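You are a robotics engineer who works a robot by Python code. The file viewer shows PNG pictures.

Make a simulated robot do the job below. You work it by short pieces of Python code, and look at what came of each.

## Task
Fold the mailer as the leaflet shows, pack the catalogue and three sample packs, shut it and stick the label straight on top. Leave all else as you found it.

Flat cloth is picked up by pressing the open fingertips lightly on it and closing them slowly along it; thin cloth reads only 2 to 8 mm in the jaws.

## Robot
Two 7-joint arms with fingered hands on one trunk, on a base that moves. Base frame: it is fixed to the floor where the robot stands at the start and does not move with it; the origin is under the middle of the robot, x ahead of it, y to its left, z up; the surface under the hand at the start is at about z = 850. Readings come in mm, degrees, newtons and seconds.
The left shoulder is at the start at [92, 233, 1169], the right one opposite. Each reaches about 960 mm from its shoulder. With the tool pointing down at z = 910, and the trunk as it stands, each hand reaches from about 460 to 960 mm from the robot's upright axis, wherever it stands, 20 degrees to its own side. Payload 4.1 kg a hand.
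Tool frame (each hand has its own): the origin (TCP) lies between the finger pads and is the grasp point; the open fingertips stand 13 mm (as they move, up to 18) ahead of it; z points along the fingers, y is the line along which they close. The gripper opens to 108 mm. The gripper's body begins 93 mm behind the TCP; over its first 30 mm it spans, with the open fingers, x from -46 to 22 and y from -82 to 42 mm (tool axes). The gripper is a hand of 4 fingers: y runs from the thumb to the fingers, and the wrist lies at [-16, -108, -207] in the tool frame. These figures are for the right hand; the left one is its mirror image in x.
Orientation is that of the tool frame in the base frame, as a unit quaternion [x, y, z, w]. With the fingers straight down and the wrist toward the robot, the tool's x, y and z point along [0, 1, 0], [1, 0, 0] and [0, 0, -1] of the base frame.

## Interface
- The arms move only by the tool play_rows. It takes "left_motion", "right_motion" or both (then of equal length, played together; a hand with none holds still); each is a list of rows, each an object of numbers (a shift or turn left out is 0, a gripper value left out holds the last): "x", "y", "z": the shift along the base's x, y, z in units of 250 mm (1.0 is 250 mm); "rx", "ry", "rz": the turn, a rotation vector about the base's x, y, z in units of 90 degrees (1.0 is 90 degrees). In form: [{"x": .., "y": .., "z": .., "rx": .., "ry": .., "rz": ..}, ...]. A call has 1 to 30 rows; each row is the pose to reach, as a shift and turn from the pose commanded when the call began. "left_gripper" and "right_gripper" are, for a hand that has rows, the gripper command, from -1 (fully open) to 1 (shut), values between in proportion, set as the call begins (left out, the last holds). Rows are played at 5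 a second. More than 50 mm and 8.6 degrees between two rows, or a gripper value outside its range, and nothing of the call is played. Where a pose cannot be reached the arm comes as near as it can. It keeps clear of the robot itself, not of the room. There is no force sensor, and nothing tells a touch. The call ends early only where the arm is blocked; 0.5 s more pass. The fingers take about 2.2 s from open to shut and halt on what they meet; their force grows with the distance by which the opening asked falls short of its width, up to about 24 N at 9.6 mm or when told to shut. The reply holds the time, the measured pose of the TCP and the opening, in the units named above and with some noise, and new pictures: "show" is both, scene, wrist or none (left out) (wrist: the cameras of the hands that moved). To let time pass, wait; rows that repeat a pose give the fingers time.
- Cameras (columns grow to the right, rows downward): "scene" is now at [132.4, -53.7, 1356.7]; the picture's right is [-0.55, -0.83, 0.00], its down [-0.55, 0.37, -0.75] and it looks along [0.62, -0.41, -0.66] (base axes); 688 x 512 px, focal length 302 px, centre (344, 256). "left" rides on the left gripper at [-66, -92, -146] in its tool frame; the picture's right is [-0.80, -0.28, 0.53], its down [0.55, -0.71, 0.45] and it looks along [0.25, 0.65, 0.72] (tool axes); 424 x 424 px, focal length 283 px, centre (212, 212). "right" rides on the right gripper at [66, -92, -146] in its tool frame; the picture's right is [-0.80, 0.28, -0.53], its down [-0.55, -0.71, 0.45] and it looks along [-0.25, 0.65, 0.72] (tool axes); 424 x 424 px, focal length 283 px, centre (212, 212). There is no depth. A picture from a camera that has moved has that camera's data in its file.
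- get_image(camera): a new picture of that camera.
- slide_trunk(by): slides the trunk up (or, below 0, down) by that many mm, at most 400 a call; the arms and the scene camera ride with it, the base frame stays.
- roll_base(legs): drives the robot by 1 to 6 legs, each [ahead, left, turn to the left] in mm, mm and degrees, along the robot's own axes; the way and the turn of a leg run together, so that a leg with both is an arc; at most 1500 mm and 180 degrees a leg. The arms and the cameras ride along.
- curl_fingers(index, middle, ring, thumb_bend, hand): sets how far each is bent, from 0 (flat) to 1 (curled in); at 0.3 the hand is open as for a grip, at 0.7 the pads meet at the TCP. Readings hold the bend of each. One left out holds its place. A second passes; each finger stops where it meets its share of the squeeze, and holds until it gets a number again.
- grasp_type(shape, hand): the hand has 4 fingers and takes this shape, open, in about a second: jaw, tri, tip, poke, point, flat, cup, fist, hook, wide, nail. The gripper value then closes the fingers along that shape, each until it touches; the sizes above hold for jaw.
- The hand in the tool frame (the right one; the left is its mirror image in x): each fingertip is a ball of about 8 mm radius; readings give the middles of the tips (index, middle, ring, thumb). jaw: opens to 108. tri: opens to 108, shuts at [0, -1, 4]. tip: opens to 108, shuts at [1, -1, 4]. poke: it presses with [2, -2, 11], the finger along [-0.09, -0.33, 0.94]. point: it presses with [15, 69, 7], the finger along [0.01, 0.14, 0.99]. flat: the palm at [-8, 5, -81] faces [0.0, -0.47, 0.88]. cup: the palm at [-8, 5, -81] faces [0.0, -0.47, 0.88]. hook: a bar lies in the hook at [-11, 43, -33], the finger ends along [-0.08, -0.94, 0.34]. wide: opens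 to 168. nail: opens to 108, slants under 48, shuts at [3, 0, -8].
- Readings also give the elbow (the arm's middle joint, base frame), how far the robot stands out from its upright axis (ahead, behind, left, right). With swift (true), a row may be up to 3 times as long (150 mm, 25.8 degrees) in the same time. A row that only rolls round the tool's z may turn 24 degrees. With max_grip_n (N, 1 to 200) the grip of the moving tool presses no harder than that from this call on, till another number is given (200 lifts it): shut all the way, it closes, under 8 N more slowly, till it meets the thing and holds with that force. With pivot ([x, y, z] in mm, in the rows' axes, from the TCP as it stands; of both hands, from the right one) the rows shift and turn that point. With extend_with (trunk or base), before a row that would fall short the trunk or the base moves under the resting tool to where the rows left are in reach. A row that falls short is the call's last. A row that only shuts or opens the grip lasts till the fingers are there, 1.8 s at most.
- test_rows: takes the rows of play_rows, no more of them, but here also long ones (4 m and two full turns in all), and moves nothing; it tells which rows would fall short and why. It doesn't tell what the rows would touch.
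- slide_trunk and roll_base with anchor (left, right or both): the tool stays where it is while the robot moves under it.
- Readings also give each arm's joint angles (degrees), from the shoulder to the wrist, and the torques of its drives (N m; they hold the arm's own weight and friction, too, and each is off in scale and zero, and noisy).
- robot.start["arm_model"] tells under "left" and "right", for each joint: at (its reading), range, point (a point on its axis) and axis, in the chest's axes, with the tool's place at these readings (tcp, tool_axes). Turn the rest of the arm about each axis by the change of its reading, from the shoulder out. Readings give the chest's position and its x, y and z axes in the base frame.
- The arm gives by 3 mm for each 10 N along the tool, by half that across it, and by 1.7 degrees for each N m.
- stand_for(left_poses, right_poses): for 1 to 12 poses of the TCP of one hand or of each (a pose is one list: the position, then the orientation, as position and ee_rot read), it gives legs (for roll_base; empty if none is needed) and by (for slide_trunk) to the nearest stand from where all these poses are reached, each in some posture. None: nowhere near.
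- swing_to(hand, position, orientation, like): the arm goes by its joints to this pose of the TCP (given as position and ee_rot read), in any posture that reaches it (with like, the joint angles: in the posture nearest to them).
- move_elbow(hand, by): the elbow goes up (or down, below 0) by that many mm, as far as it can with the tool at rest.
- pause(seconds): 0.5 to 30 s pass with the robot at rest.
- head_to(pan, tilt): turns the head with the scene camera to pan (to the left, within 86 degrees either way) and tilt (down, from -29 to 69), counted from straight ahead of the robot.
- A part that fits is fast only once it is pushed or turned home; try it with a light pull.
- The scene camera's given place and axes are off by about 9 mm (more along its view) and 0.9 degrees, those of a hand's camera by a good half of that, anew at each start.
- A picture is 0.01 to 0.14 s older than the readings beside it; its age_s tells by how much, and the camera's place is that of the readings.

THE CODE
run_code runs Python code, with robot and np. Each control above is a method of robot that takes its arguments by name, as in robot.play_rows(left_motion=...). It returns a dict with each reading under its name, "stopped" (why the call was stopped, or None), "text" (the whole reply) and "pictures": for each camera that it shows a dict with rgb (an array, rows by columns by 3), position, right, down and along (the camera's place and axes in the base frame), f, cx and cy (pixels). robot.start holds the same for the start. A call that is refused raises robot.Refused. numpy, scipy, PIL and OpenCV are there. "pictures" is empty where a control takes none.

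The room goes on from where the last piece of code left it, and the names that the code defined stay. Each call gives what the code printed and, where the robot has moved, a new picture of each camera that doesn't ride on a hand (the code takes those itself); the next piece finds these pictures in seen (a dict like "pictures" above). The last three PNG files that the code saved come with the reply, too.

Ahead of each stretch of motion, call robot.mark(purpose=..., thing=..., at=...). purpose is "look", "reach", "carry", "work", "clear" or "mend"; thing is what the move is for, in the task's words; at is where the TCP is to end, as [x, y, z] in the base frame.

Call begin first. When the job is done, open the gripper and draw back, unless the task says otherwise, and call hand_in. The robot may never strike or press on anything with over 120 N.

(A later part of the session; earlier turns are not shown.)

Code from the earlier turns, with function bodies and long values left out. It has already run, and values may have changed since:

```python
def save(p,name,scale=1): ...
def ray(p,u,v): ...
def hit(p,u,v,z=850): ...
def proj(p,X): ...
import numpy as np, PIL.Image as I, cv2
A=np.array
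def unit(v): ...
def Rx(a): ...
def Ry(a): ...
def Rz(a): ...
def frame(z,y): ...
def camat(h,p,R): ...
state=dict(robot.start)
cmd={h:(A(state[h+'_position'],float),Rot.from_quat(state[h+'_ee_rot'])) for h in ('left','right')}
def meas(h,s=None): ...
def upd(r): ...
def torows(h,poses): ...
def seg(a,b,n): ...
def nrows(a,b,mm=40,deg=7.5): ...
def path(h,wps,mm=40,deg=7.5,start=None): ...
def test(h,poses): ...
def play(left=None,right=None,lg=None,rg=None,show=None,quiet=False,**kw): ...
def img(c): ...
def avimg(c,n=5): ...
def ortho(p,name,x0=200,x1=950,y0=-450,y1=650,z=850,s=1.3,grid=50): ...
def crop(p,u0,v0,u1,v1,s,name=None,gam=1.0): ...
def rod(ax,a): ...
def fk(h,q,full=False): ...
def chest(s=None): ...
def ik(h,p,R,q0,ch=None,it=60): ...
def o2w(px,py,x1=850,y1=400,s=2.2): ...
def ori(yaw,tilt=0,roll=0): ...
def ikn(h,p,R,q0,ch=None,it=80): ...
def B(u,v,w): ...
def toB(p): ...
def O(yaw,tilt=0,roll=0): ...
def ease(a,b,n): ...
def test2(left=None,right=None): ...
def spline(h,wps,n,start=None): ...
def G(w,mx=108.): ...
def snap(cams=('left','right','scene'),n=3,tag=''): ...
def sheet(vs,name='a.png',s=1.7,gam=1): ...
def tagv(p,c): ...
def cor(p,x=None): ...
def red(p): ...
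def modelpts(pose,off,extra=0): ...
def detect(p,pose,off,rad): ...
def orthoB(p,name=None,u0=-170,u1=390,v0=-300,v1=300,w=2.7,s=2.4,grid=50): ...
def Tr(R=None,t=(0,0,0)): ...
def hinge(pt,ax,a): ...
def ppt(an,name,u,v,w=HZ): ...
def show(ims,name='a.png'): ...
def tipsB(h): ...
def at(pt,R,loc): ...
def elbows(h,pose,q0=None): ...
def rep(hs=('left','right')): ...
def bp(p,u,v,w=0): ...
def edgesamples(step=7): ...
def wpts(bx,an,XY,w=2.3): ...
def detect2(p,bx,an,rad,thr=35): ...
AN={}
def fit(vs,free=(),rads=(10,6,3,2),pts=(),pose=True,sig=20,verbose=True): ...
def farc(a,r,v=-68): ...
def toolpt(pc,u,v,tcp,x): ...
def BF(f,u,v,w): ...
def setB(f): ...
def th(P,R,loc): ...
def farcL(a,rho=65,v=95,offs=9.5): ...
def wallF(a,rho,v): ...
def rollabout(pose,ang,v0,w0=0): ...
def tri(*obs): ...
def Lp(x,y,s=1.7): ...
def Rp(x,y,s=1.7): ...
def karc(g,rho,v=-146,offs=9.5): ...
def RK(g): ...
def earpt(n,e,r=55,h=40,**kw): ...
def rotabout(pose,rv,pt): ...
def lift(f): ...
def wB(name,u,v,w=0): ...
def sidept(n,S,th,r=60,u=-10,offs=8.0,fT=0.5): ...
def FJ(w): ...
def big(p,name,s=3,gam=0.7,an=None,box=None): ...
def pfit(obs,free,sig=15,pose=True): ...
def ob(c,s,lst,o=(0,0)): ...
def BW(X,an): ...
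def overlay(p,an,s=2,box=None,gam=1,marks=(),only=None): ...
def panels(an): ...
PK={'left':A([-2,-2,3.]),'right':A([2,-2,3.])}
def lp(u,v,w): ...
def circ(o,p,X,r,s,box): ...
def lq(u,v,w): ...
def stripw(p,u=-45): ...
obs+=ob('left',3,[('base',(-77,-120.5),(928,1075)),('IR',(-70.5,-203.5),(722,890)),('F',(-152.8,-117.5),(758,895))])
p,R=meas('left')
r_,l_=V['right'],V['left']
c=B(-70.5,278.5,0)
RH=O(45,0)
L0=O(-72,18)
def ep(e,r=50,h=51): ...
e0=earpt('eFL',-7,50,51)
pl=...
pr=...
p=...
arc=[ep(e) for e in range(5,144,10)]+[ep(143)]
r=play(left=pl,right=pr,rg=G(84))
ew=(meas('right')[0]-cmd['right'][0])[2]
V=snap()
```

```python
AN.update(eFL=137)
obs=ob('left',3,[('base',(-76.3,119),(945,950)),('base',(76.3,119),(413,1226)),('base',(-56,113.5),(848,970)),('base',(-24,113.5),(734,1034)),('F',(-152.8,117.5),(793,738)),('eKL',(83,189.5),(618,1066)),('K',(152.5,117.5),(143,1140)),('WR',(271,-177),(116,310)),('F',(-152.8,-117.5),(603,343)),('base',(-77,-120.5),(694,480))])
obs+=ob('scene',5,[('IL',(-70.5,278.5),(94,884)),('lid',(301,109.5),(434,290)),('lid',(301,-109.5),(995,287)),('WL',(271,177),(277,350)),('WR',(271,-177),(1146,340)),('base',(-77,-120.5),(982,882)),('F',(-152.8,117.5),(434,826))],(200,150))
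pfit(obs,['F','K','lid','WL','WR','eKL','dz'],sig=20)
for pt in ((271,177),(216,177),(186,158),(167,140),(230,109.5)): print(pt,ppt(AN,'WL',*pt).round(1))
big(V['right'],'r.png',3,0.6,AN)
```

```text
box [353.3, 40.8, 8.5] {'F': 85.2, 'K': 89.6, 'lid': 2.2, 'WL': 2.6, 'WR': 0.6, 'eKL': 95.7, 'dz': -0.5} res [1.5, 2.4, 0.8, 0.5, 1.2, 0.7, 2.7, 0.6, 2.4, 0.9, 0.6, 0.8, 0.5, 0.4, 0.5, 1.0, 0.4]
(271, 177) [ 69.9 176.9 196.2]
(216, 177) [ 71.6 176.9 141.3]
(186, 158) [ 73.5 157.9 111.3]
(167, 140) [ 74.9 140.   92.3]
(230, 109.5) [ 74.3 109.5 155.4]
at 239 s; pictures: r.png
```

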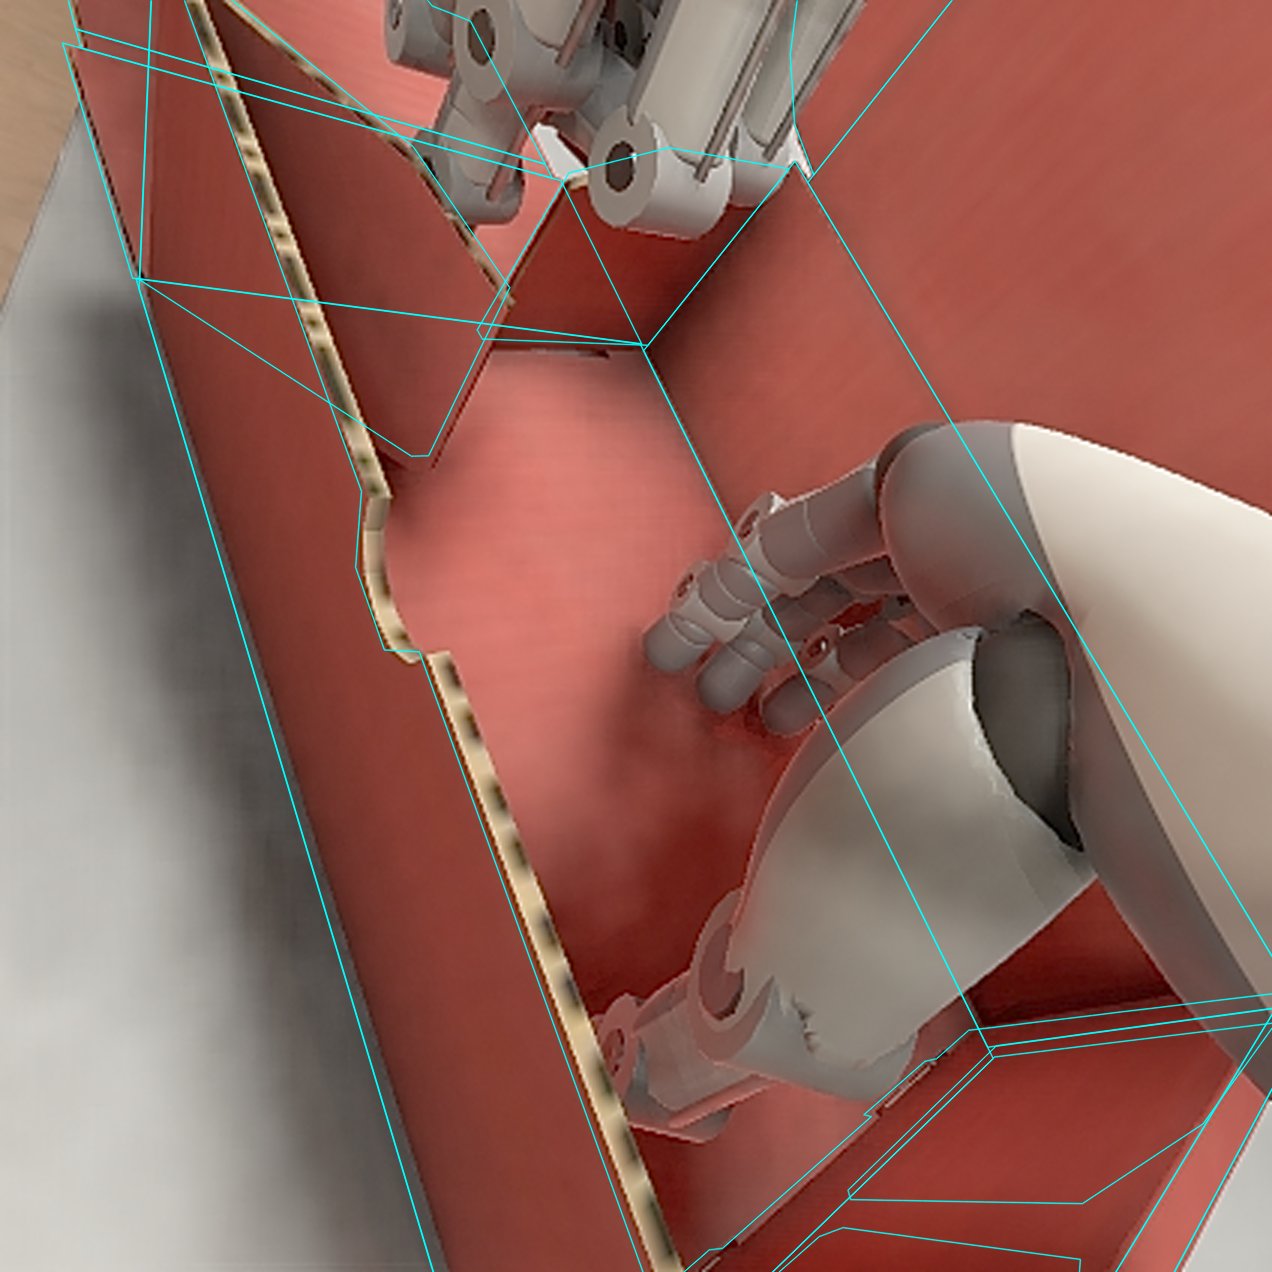

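```python
LB=O(-68,20,33); LH=O(-90,35)
P=lambda u,v,w,R:at((u,v,w),R,PK['left'])
pl=spline('left',[P(-33,104,68,O(-88,15,2)),P(-22,108,100,O(-84,16,9)),P(25,92,140,O(-72,19,26)),P(66,82,150,LB)],9)
pl+=[P(80,82,149,LB),P(94,82,146,LB),P(104,82,143,LB),P(106,82,142,LB)]
robot.mark(purpose='work',thing='lid, leaned back out of the side wall\'s way',at=pl[-1][0].round().tolist())
print(test('left',pl))
play(left=pl)
Vb=snap(('scene',),1)
pl=spline('left',[P(60,95,152,LB),P(-10,190,135,O(-80,27,16)),P(-75,275,70,LH)],11)
robot.mark(purpose='reach',thing='left side wall',at=pl[-1][0].round().tolist())
print(test('left',pl))
play(left=pl)
r=robot.grasp_type(shape='jaw',hand='left'); upd(r); rep()
V=snap()
big(Vb['scene'],'s0.png',3,0.8,None,(200,130,460,360))
big(V['scene'],'s.png',5,0.8,{**AN,'eFL':92},(200,150,460,360))
big(V['left'],'l.png',3,0.6,{**AN,'eFL':92})
```

```text
every row is in reach
left fingertips at the last pose, as now bent (base frame): [[445.0, 138.0, 992.0], [417.0, 146.0, 1039.0], [421.0, 159.0, 1054.0], [412.0, 136.0, 1027.0]]
left at [445.4 137.3 998.2] err [-0.3 -1.7  1.6] 0.2 w 0.0 q [57.9, 58.8, -87.2, 123.7, -11.9, -41.0, 57.0] elb [147.1, 533.6, 1193.5]
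every row is in reach
left fingertips at the last pose, as now bent (base frame): [[237.0, 302.0, 920.0], [244.0, 337.0, 962.0], [260.0, 348.0, 967.0], [230.0, 330.0, 958.0]]
left at [240.1 303.  924.4] err [-0.4 -0.7  0.9] 0.6 w 0.0 q [22.6, 80.0, -66.2, 103.9, -12.4, 49.9, 51.9] elb [-47.2, 611.2, 1203.6]
left tcpB [-73.2 276.1  73.2] err [-0.7 -0.7  0.7] rot [-0.4 -0.2 -0.1] w 100.0 tipsB [[-80.7, 224.9, 104.0], [-63.2, 229.9, 101.3], [-45.4, 232.2, 102.2], [-67.0, 320.6, 37.7]] 
    loc [[-7.3, 59.6, 4.5], [10.2, 53.9, 3.9], [28.0, 52.5, 1.8], [6.1, -56.9, 3.2]] tq [16.63, 14.62, 6.71, 6.08, 0.5, 0.84, -0.29] elb [-47.2, 611.2, 1203.6]
right tcpB [ -8.9 -32.1  13.5] err [1.5 2.9 1. ] rot [ 0.1 -0.3  0.3] w 79.9 tipsB [[18.0, 7.1, 9.6], [34.0, -5.4, 9.8], [46.3, -17.3, 14.5], [-39.7, -68.4, 10.5]] 
    loc [[9.6, 46.5, 4.1], [-10.5, 49.4, 4.0], [-27.6, 50.1, -0.7], [-4.8, -47.4, 2.8]] tq [15.29, 6.09, 3.7, 3.14, -0.04, -0.04, -0.1] elb [341.8, -340.3, 1297.7]
at 246 s; pictures: scene, s0.png, s.png, l.png
```

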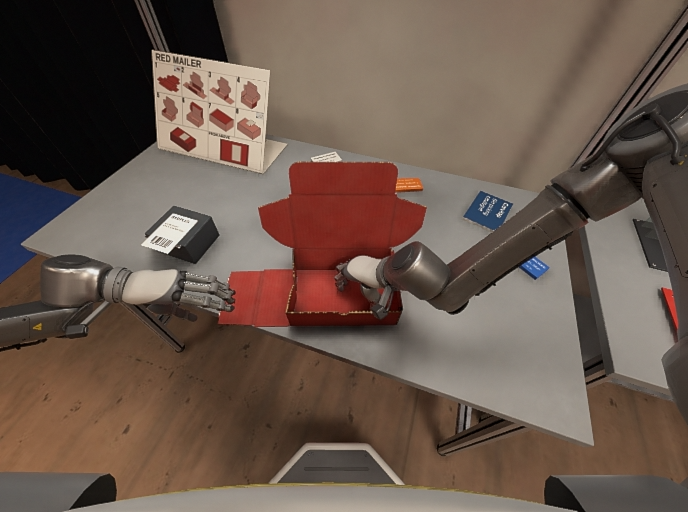

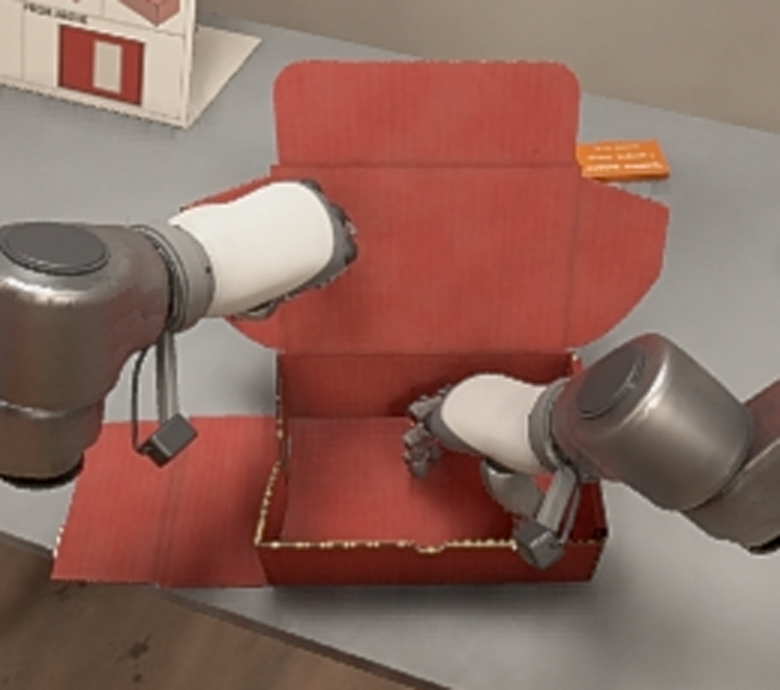

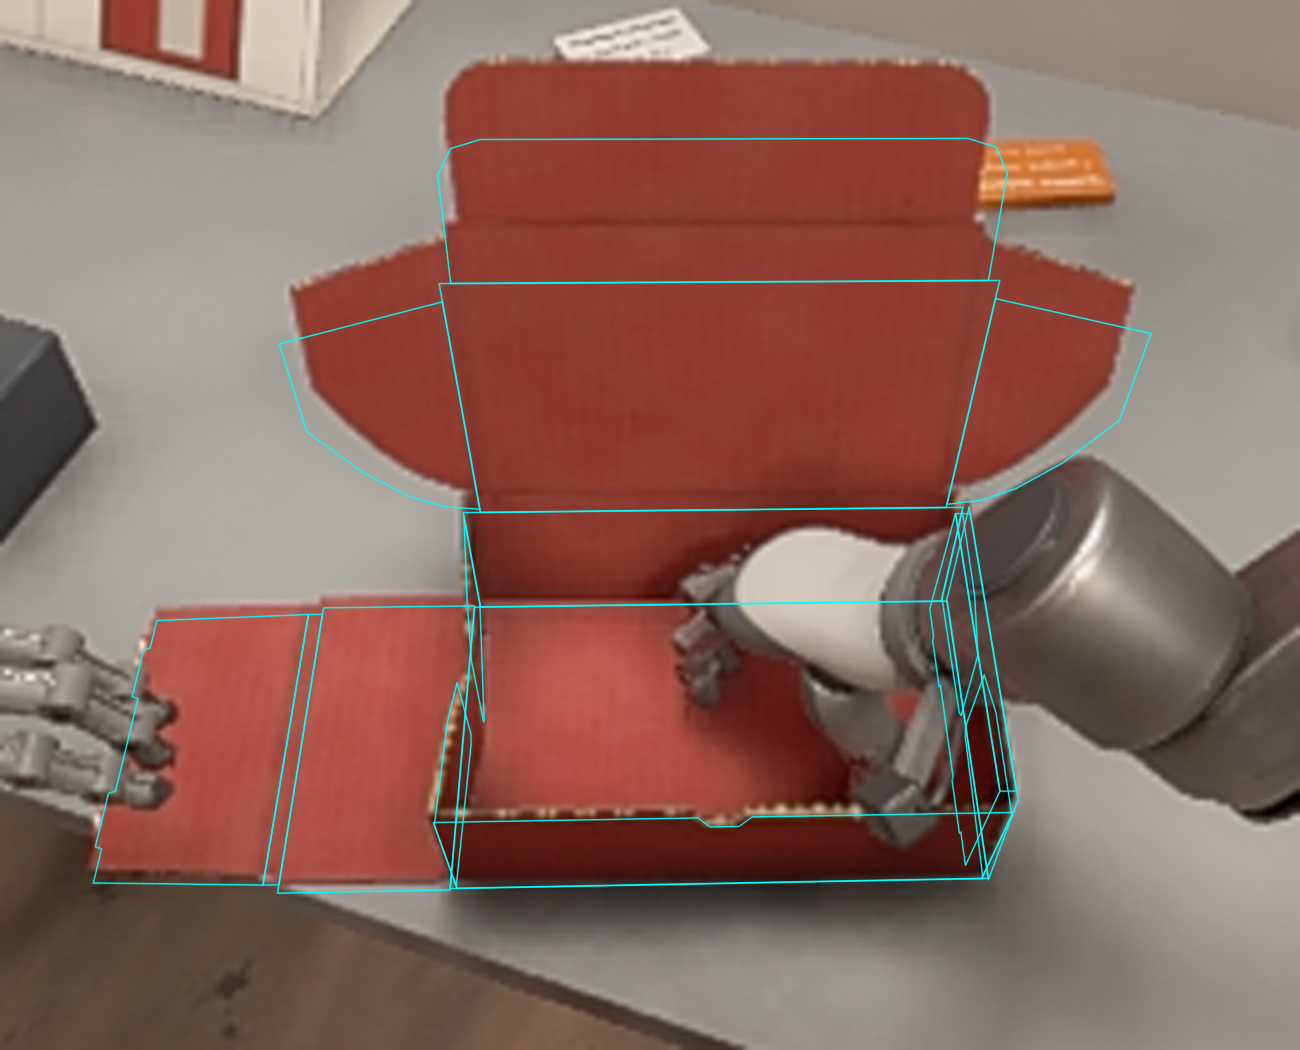

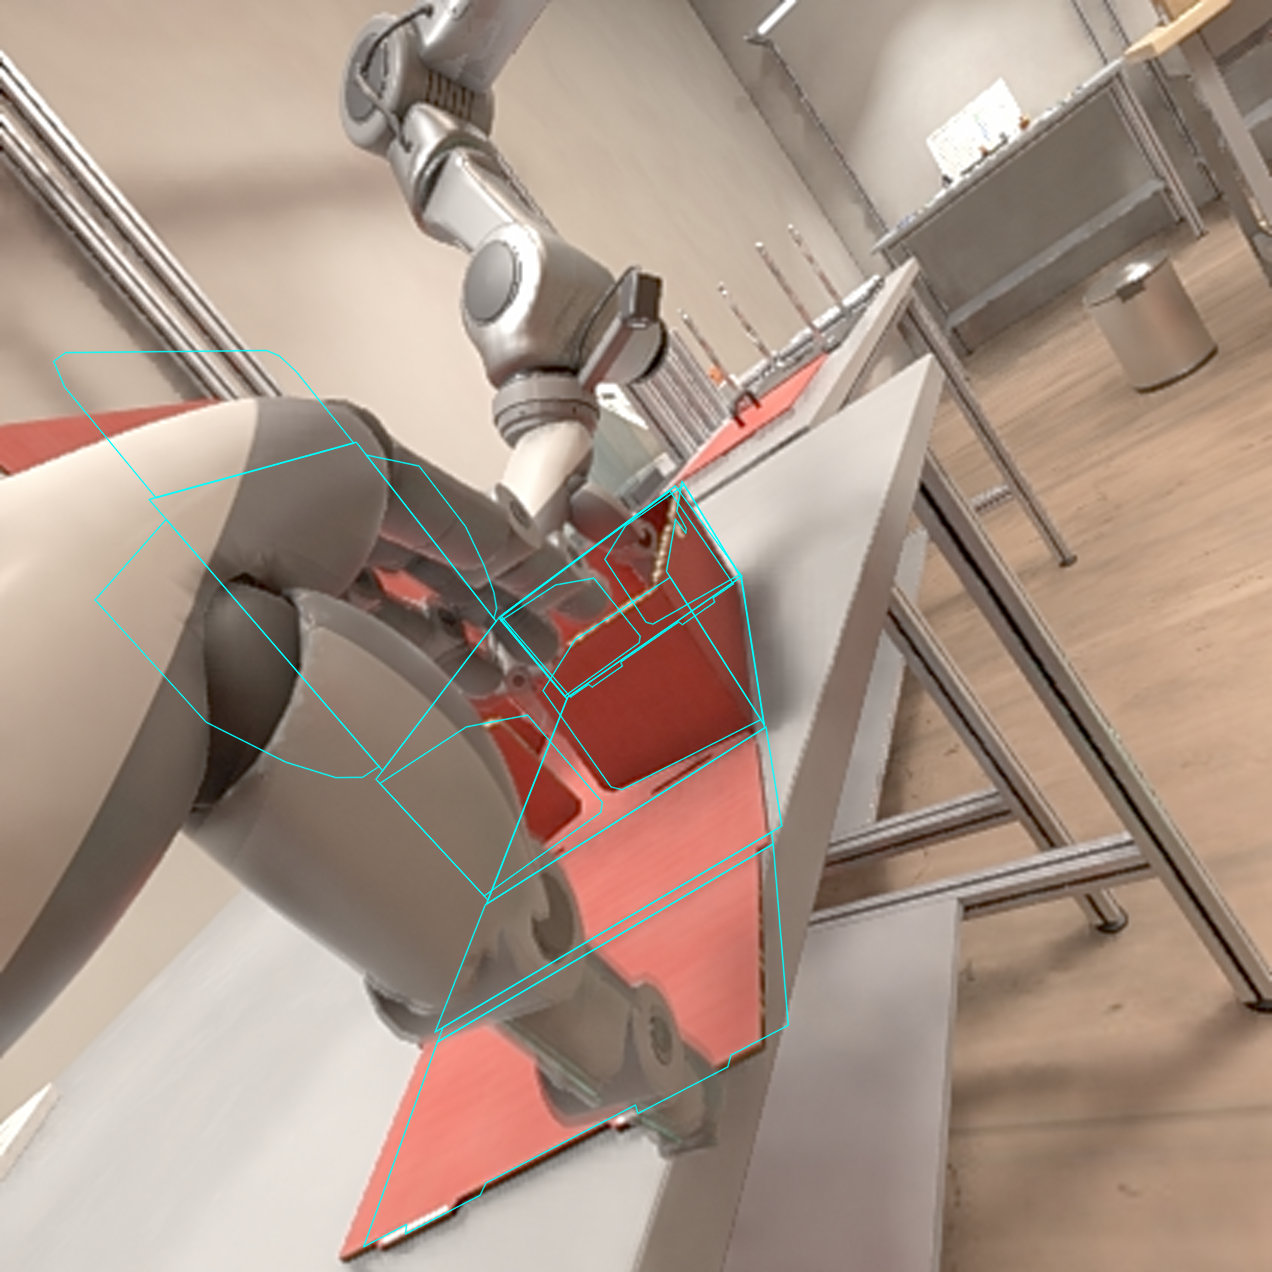

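```python
AN.update(eFL=92,K=86,lid=-6)
obs=ob('left',3,[('IL',(-70.5,278.5),(762,1047)),('IL',(70.5,278.5),(341,1255)),('SL',(-77,196.5),(762,842)),('F',(-152.8,117.5),(657,584)),('eFL',(-83,189.5),(603,787)),('eKL',(83,189.5),(580,800)),('F',(-152.8,-117.5),(680,488)),('base',(-77,-120.5),(738,578))])
obs+=ob('scene',5,[('IL',(70.5,278.5),(157,610)),('IL',(-70.5,278.5),(91,870)),('lid',(301,109.5),(443,222)),('lid',(301,-109.5),(985,222)),('WL',(271,177),(291,288)),('WR',(271,-177),(1134,285)),('base',(-77,-120.5),(986,879)),('F',(-152.8,117.5),(432,815)),('K',(152.5,117.5),(464,492))],(200,150))
pfit(obs,['F','K','lid','WL','WR','eKL','eFL','dz'],sig=20)
c=B(-70.5,278.5,0); print('corner',c,'overhang',(204.8+0.2157*c[1]-c[0])*np.cos(np.radians(12.2)))
for px in ((668,1160),(838,600),(922,355),(900,415)): print(toB(hit(cor(V['left']),px[0]/3,px[1]/3,851)).round(1))
big(V['right'],'r.png',3,0.6,AN)
show([overlay(V['right'],None,6,(220,300,424,424),gam=0.55)],'a.png')
```

```text
box [357.5, 42.8, 7.8] {'F': 84.7, 'K': 84.0, 'lid': -2.0, 'WL': 3.5, 'WR': -0.1, 'eKL': 95.8, 'eFL': 97.0, 'dz': -0.6} res [0.1, 1.6, 1.1, 1.1, 0.2, 0.1, 1.3, 0.7, 0.6, 0.7, 1.0, 0.3, 0.1, 0.2, 1.2, 1.0, 0.2]
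corner [249.66727376 309.05145382 851.        ] overhang 21.30290142506849
[-43.2 295.4   0. ]
[-131.    28.4    0. ]
[-307.  -464.8    0. ]
[-237.4 -274.6    0. ]
at 246 s; pictures: r.png, a.png
```

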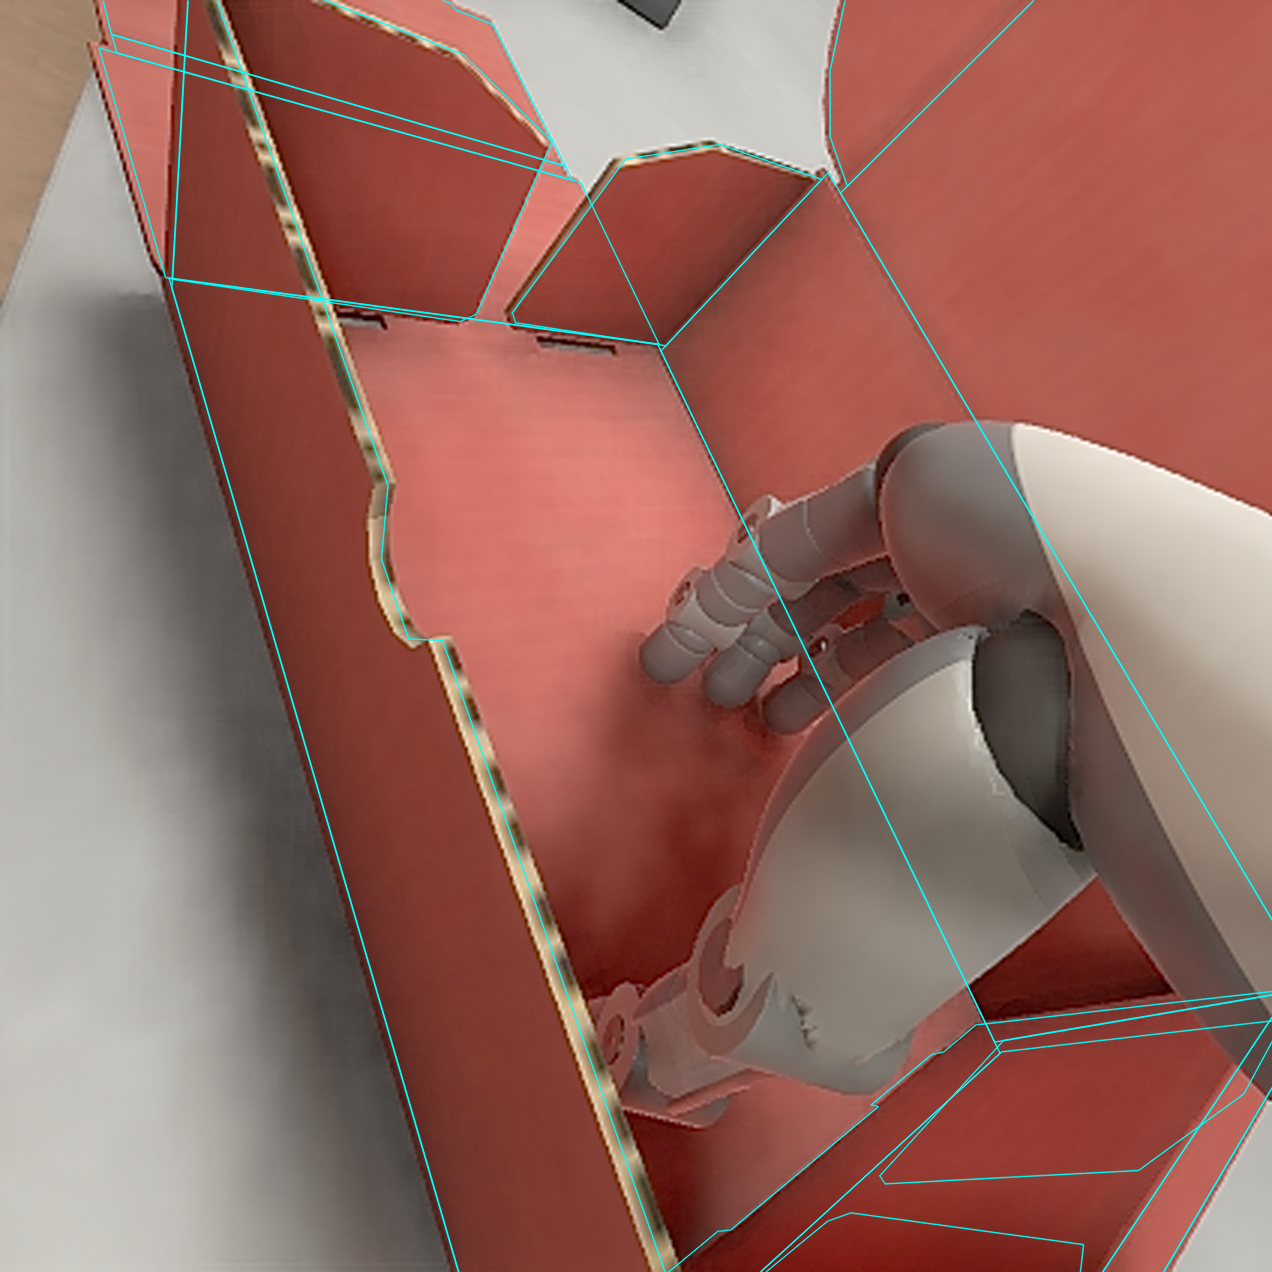

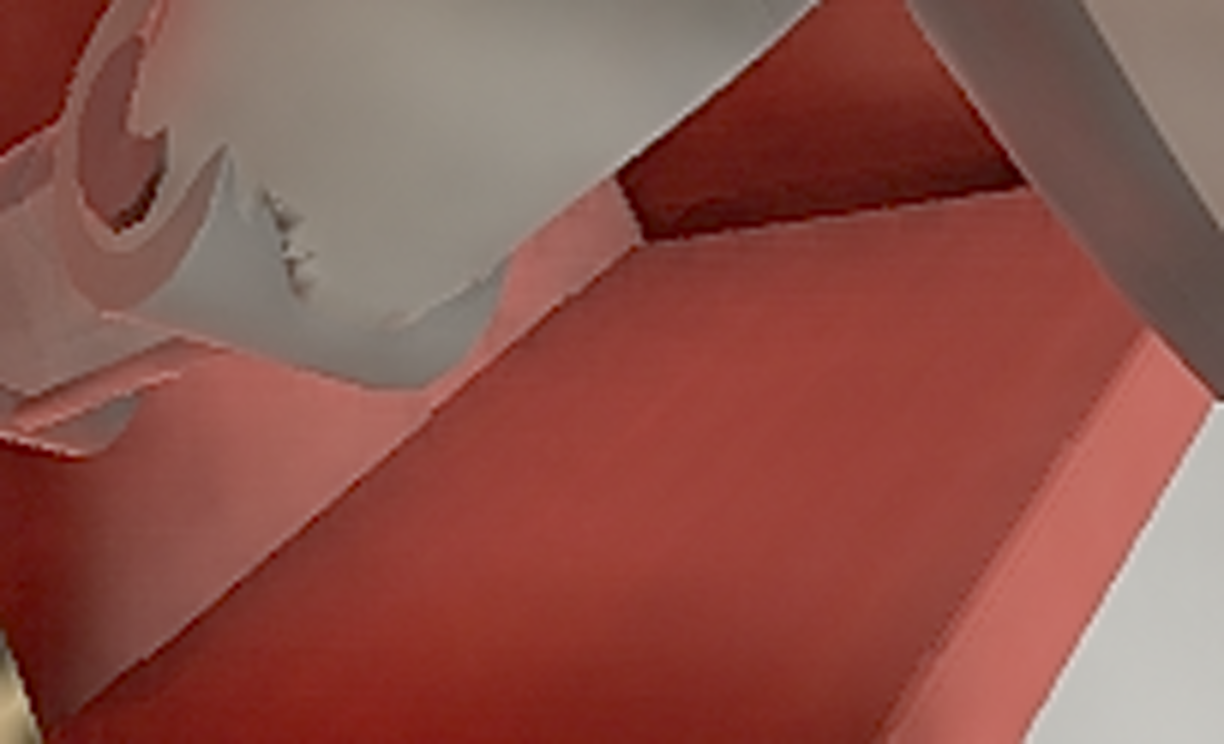

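```python
LH=O(-90,35); RH=O(15,0); TH=A([2.5,-30,3.])
PT=lambda u,v,w,R=None:at((u,v,w),LH if R is None else R,TH)
pl=spline('left',[PT(-67,304,15),PT(-67,298,-12),PT(-66,286,-19),PT(-64.5,268,-19)],9)
pr=[(B(-9,-36,20),O(44,0))]+[(B(u,v,w),O(y,0)) for u,v,w,y in ((-8,-41,24,38),(-5,-47,25,31),(-3,-52,24,24),(-1,-56,21,18),(0,-58,18,15),(0,-58,15,15),(0,-58,12,15))]
test2(pl,pr+[pr[-1]])
sw=[PT(-64.5,267,-12),PT(-64,266,-2),PT(-62,264,10)]
for S,t_,r_,u_,tl in ((9,10,62,-56,35),(15,16,60,-48,35),(22,22,57,-42,35),(30,28,54,-38,35),(40,32,52,-35,35),(50,34,50,-35,35)):
    p=sidept('L',S,t_,r_,u_); sw.append(PT(*p,O(-90,tl))); print(S,t_,p.round())
sw2=[]
for S,t_,r_,u_,tl in ((60,35,49,-35,35),(70,36,48,-35,35),(80,37,48,-35,34),(88,40,48,-35,33),(90,52,48,-35,31),(90,66,49,-35,28),(90,80,50,-35,25)):
    p=sidept('L',S,t_,r_,u_); sw2.append(PT(*p,O(-90,tl))); print(S,t_,p.round())
test2(pl+sw+sw2)
for h,ps in (('left',pl+sw+sw2),('right',pr)):
    q=A(state[h+'_joint angles'],float); c,C=chest()
    for p in ps[::3]:
        q,er=ik(h,p[0],p[1],q); print(h,toB(p[0]).round(),q.round(),round(er,1),(c+C@fk(h,q,True)[2][3]).round())
```

```text
every row is in reach
left fingertips at the last pose, as now bent (base frame): [[255.0, 222.0, 883.0], [274.0, 226.0, 883.0], [290.0, 230.0, 886.0], [257.0, 325.0, 814.0]]
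right fingertips at the last pose, as now bent (base frame): [[405.0, 13.0, 857.0], [416.0, -3.0, 857.0], [422.0, -18.0, 861.0], [325.0, -36.0, 857.0]]
9 10 [-56. 266.  27.]
15 16 [-48. 258.  47.]
22 22 [-42. 246.  68.]
30 28 [-38. 229.  87.]
40 32 [-35. 208. 104.]
50 34 [-35. 187. 117.]
60 35 [-35. 165. 126.]
70 36 [-35. 142. 130.]
80 37 [-35. 119. 132.]
88 40 [-35.  98. 129.]
90 52 [-35.  84. 122.]
90 66 [-35.  74. 113.]
90 80 [-35.  67. 102.]
every row is in reach
left fingertips at the last pose, as now bent (base frame): [[313.0, 19.0, 990.0], [332.0, 23.0, 990.0], [348.0, 27.0, 993.0], [314.0, 133.0, 940.0]]
left [-77. 276.  65.] [ 24.  79. -67. 102. -13.  50.  53.] 0.1 [ -42.  615. 1195.]
left [-69. 281.  31.] [ 24.  75. -69.  96. -14.  53.  51.] 0.0 [ -31.  607. 1171.]
left [-68. 263.   1.] [ 24.  70. -70.  93. -15.  52.  50.] 0.0 [ -22.  597. 1145.]
left [-67. 244.   8.] [ 25.  70. -70.  95. -16.  49.  51.] 0.0 [ -17.  595. 1144.]
left [-59. 243.  46.] [ 27.  73. -69.  99. -15.  48.  55.] 0.0 [ -15.  603. 1167.]
left [-40. 206. 106.] [ 34.  74. -69. 105. -16.  43.  64.] 0.1 [   6.  604. 1190.]
left [-37. 142. 145.] [ 41.  72. -71. 112. -20.  34.  72.] 0.1 [  41.  594. 1194.]
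left [-37.  75. 148.] [ 49.  65. -78. 113. -25.  25.  81.] 0.0 [  93.  569. 1188.]
left [-38.  41. 117.] [ 60.  60. -90. 112. -32.  17.  90.] 0.1 [ 146.  541. 1211.]
right [ -9. -36.  20.] [  86.   44. -129.  120.   -2.  -37.  110.] 0.2 [ 341. -339. 1302.]
right [ -3. -52.  24.] [  85.   43. -128.  125.    6.  -54.  119.] 0.2 [ 341. -337. 1294.]
right [  0. -58.  15.] [  83.   42. -126.  125.    9.  -61.  124.] 0.0 [ 343. -331. 1280.]
at 246 s; pictures: scene
```

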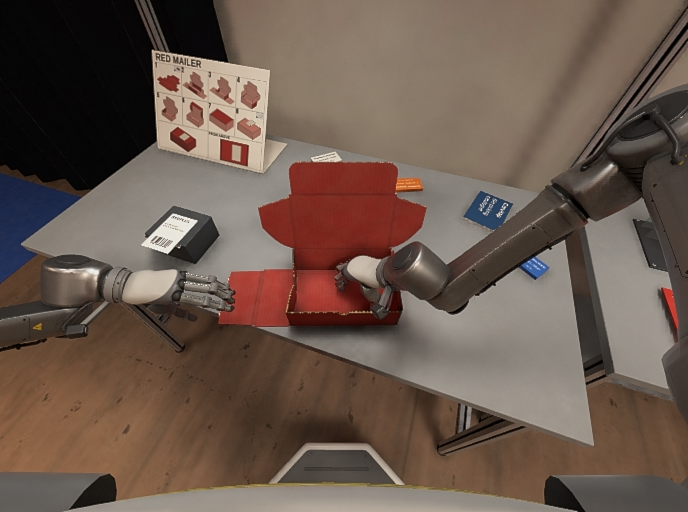

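```python
robot.mark(purpose='reach',thing='left side wall',at=pl[-1][0].round().tolist())
r=play(left=pl,right=pr,lg=G(44),rg=G(64)); rep()
Vb=snap(('left',),2)
tb=tipsB('left')[3]
if not r['stopped'] and np.linalg.norm(tb-[-64.5,268,-19])<7:
    robot.mark(purpose='work',thing='left side wall',at=sw[-1][0].round().tolist())
    play(left=sw); rep()
V=snap()
an={**AN,'SL':50,'TL':17,'IL':17}
show([overlay(Vb['left'],None,2,gam=0.6),overlay(V['left'],an,2,gam=0.6,only=['SL','TL','IL'])],'l.png')
big(V['scene'],'s.png',5,0.8,an,(200,150,460,360))
big(V['right'],'r.png',3,0.6,an)
```

```text
left at [255.9 276.8 851.3] err [-1.8  0.3 -0.4] 0.3 w 45.0 q [23.2, 69.3, -68.9, 94.4, -16.2, 49.2, 50.8] elb [-23.8, 587.8, 1140.0]
right at [365.  -11.1 865.1] err [-0.4  3.6  2.1] 0.3 w 62.2 q [83.7, 41.0, -126.2, 125.1, 9.4, -62.0, 124.6] elb [342.6, -329.8, 1280.9]
left tcpB [-68.7 245.7   0.3] err [-1.7  0.6 -0.4] rot [-0.  -0.1  0.3] w 45.0 tipsB [[-77.0, 218.5, 14.0], [-58.2, 218.8, 13.7], [-41.8, 221.0, 17.4], [-66.8, 268.5, -19.5]] 
    loc [[-8.4, 30.1, 4.4], [10.4, 29.7, 4.5], [26.8, 30.1, 0.3], [2.0, -30.0, 3.1]] tq [18.12, 13.48, 6.55, 6.43, 0.48, 0.83, -0.31] elb [-23.8, 587.8, 1140.0]
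right tcpB [  0.1 -54.4  14.1] err [0.1 3.6 2.1] rot [ 0.1 -0.2  0.2] w 62.2 tipsB [[36.0, -35.2, 10.0], [39.8, -54.1, 10.5], [46.5, -70.2, 14.3], [-37.2, -68.5, 11.6]] 
    loc [[9.1, 39.6, 4.3], [-10.1, 38.4, 3.8], [-27.4, 40.6, 0.0], [-3.9, -39.7, 2.3]] tq [14.67, 4.86, 3.93, 3.39, -0.01, 0.27, -0.05] elb [342.6, -329.8, 1280.9]
left at [295.5 198.8 988.7] err [-2.4 -1.5  1.4] 0.4 w 44.2 q [36.9, 73.5, -68.7, 110.7, -19.4, 37.2, 70.4] elb [20.2, 597.3, 1197.9]
left tcpB [-40.1 163.  137.7] err [-2.6 -1.2  1.4] rot [ 0.1 -0.1  0.4] w 44.2 tipsB [[-48.4, 135.8, 151.3], [-29.6, 136.2, 151.0], [-13.2, 138.3, 154.7], [-36.8, 185.8, 118.2]] 
    loc [[-8.4, 30.1, 4.4], [10.4, 29.7, 4.5], [26.8, 30.1, 0.3], [3.4, -29.8, 3.0]] tq [21.75, 10.25, 7.79, 6.11, 0.59, 0.55, -0.24] elb [20.2, 597.3, 1197.9]
right tcpB [  1.4 -53.2  14.9] err [1.4 4.8 2.9] rot [-0.  -0.6 -0.1] w 64.7 tipsB [[37.5, -35.1, 9.8], [43.0, -52.6, 10.7], [47.7, -69.3, 15.4], [-36.3, -67.3, 11.4]] 
    loc [[8.3, 39.5, 5.4], [-10.1, 40.3, 4.6], [-27.4, 40.6, 0.0], [-3.9, -40.1, 3.1]] tq [13.55, 5.76, 2.5, 3.47, 0.46, 0.12, 0.03] elb [345.8, -329.0, 1281.0]
at 251 s; pictures: scene, l.png, s.png, r.png
```

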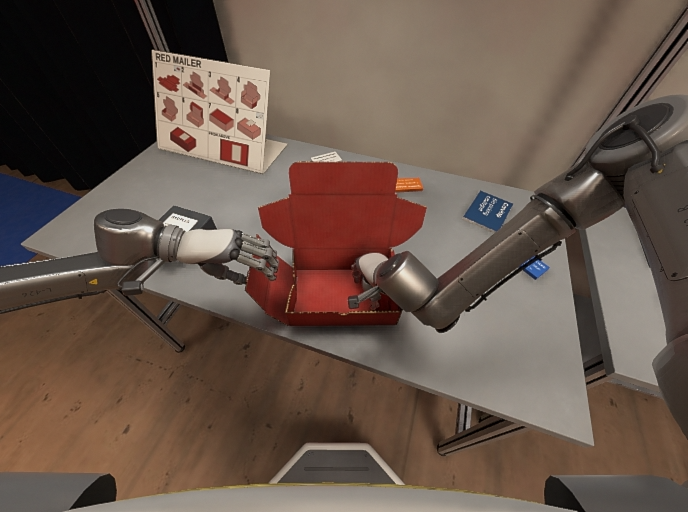

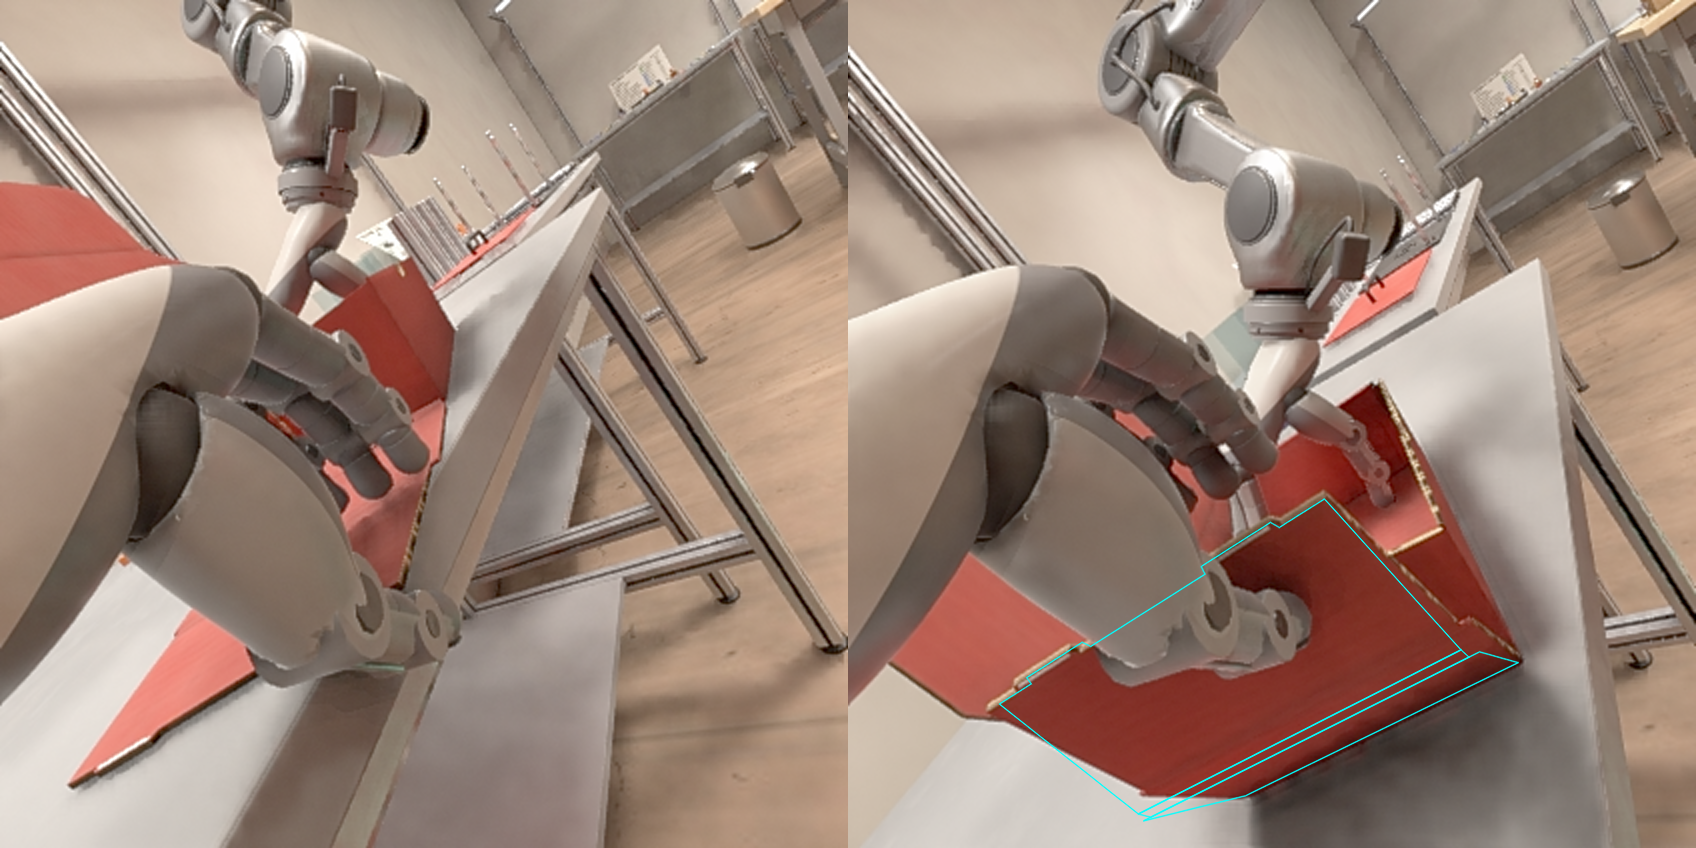

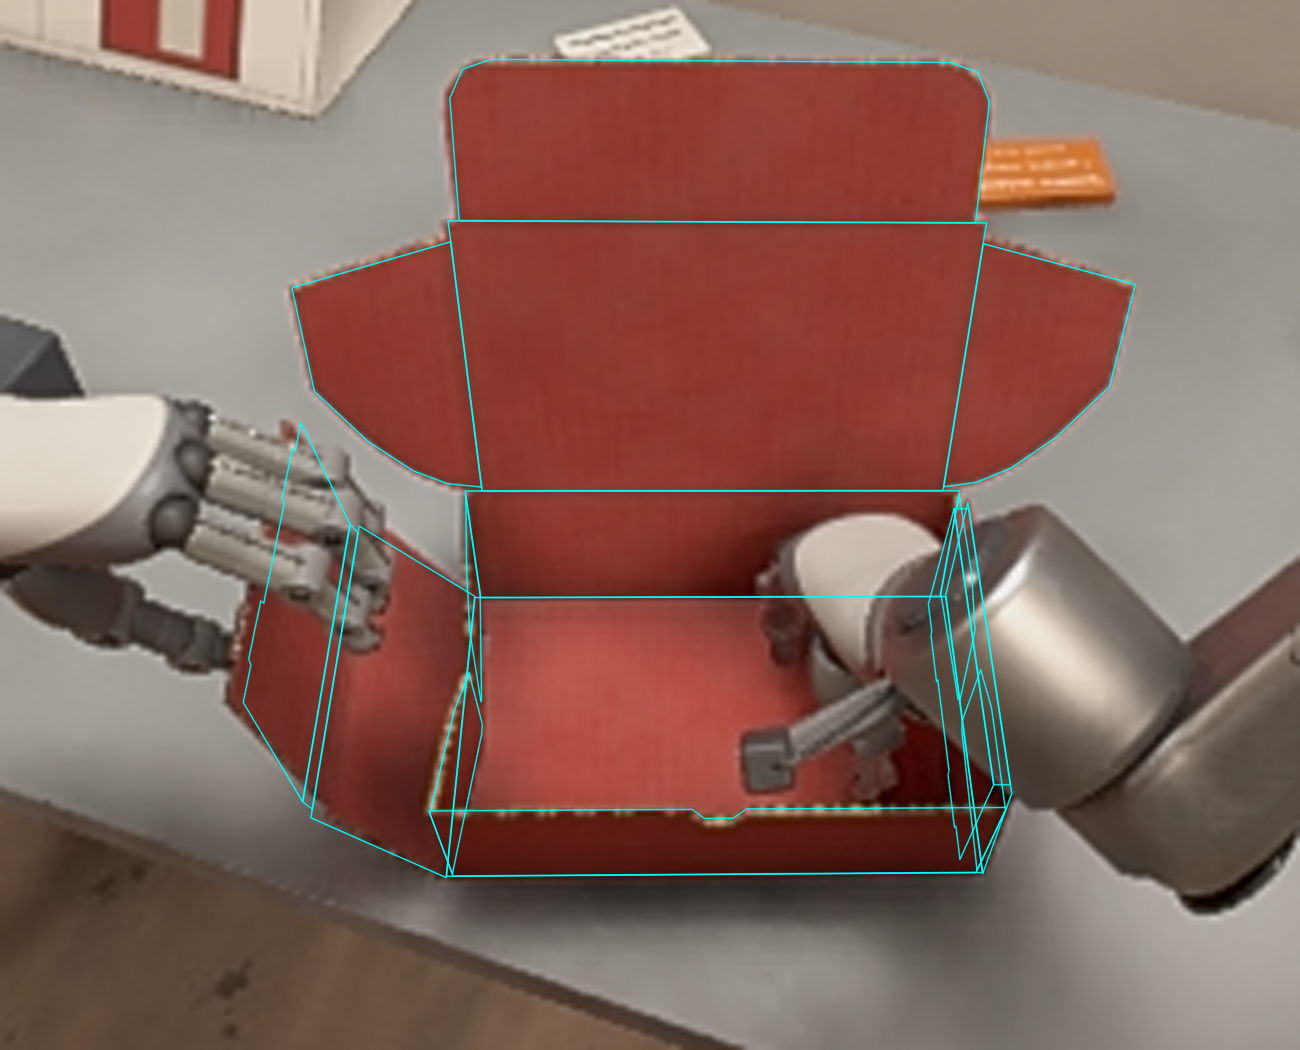

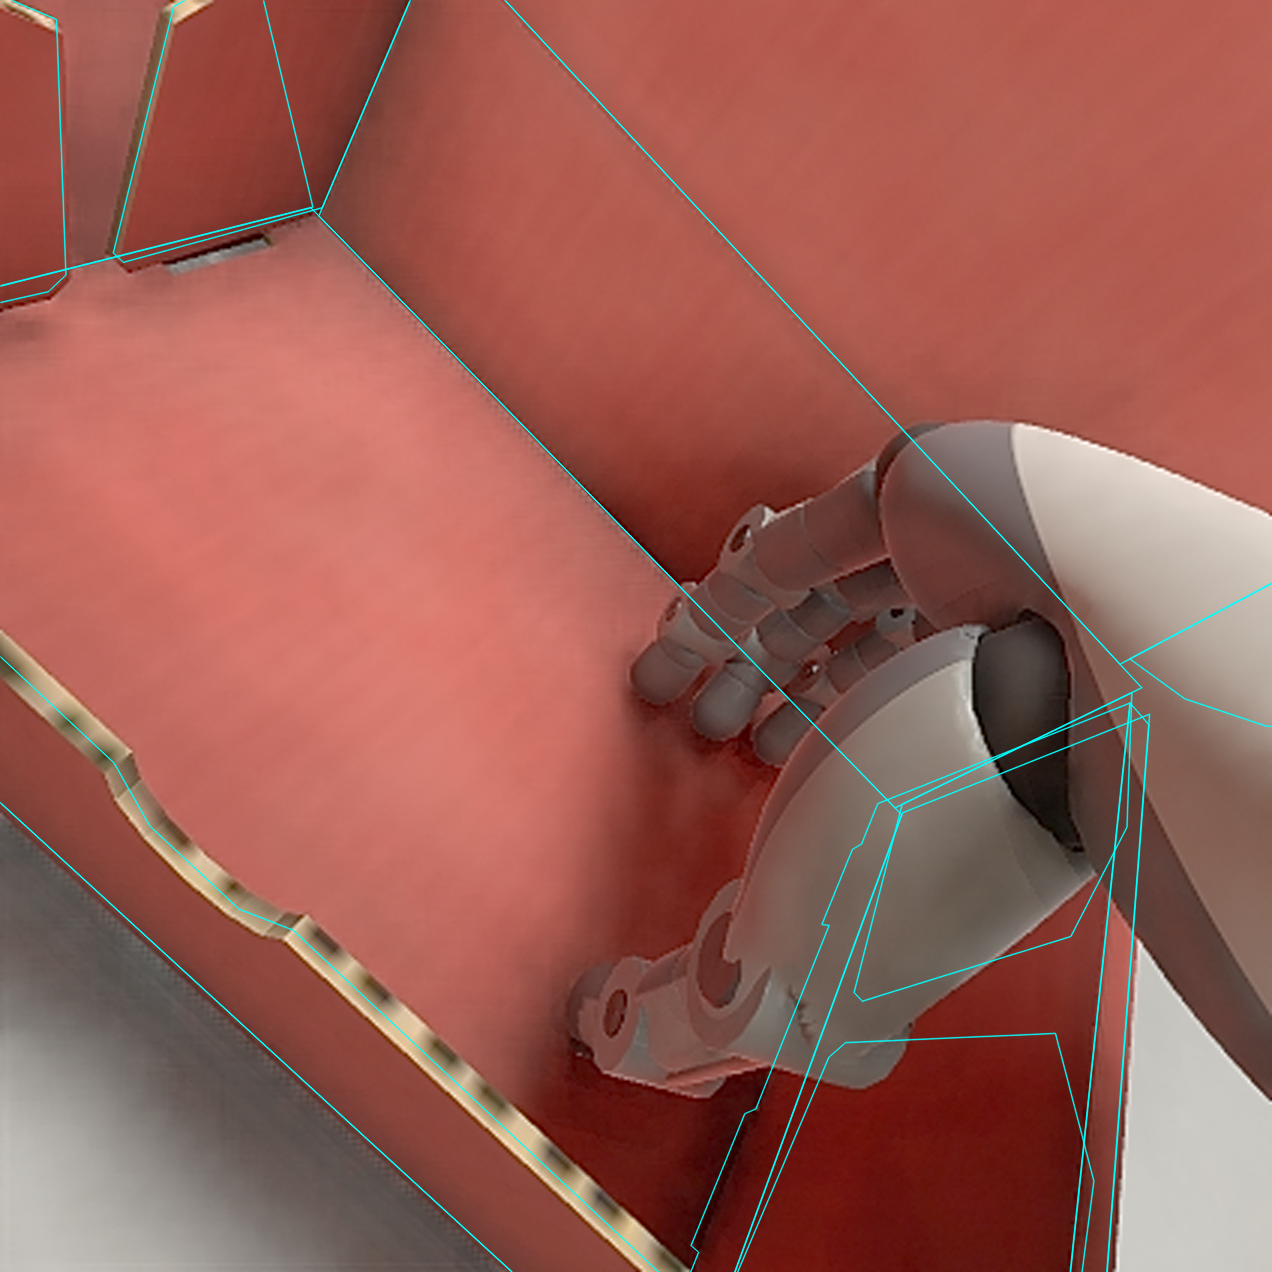

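```python
robot.mark(purpose='work',thing='left side wall and inner wall',at=B(-30,68,91).round().tolist())
p=sidept('L',90,88,50,-35)
r=play(left=sw2+[PT(*p,O(-90,19))]); rep()
print(toB(cmd['left'][0]).round())
Vb=snap()
an={**AN,'SL':90,'TL':44,'IL':44}
big(Vb['scene'],'s.png',5,0.8,an,(200,150,460,360))
big(Vb['left'],'l.png',3,0.6,an)
```

```text
left at [314.3  73.3 958.4] err [-1.  -1.   0.5] 0.5 w 43.9 q [68.5, 58.8, -99.0, 112.4, -34.9, 13.0, 97.0] elb [167.3, 521.8, 1245.8]
left tcpB [-38.6  36.1 107.4] err [-1.1 -0.9  0.5] rot [-0.4 -0.1  0.2] w 43.9 tipsB [[-46.9, 6.3, 113.2], [-28.1, 6.7, 113.0], [-11.7, 7.8, 117.2], [-35.9, 61.9, 95.1]] 
    loc [[-8.4, 30.1, 4.4], [10.4, 29.7, 4.5], [26.8, 30.1, 0.3], [2.8, -28.4, 3.0]] tq [28.46, 5.38, 6.61, 5.68, 0.24, -0.07, -0.23] elb [167.3, 521.8, 1245.8]
right tcpB [ -0.1 -54.9  14.4] err [-0.1  3.1  2.4] rot [-0.2 -0.2 -0.2] w 64.6 tipsB [[36.2, -35.9, 10.1], [41.6, -55.4, 10.9], [46.2, -71.0, 14.6], [-37.8, -68.9, 11.2]] 
    loc [[9.1, 39.9, 4.4], [-11.1, 40.1, 3.6], [-27.4, 40.6, 0.0], [-3.9, -40.1, 3.1]] tq [14.18, 7.21, 2.59, 3.3, 0.15, -0.07, -0.16] elb [343.4, -325.5, 1276.9]
[-38.  37. 107.]
at 253 s; pictures: scene, s.png, l.png
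```

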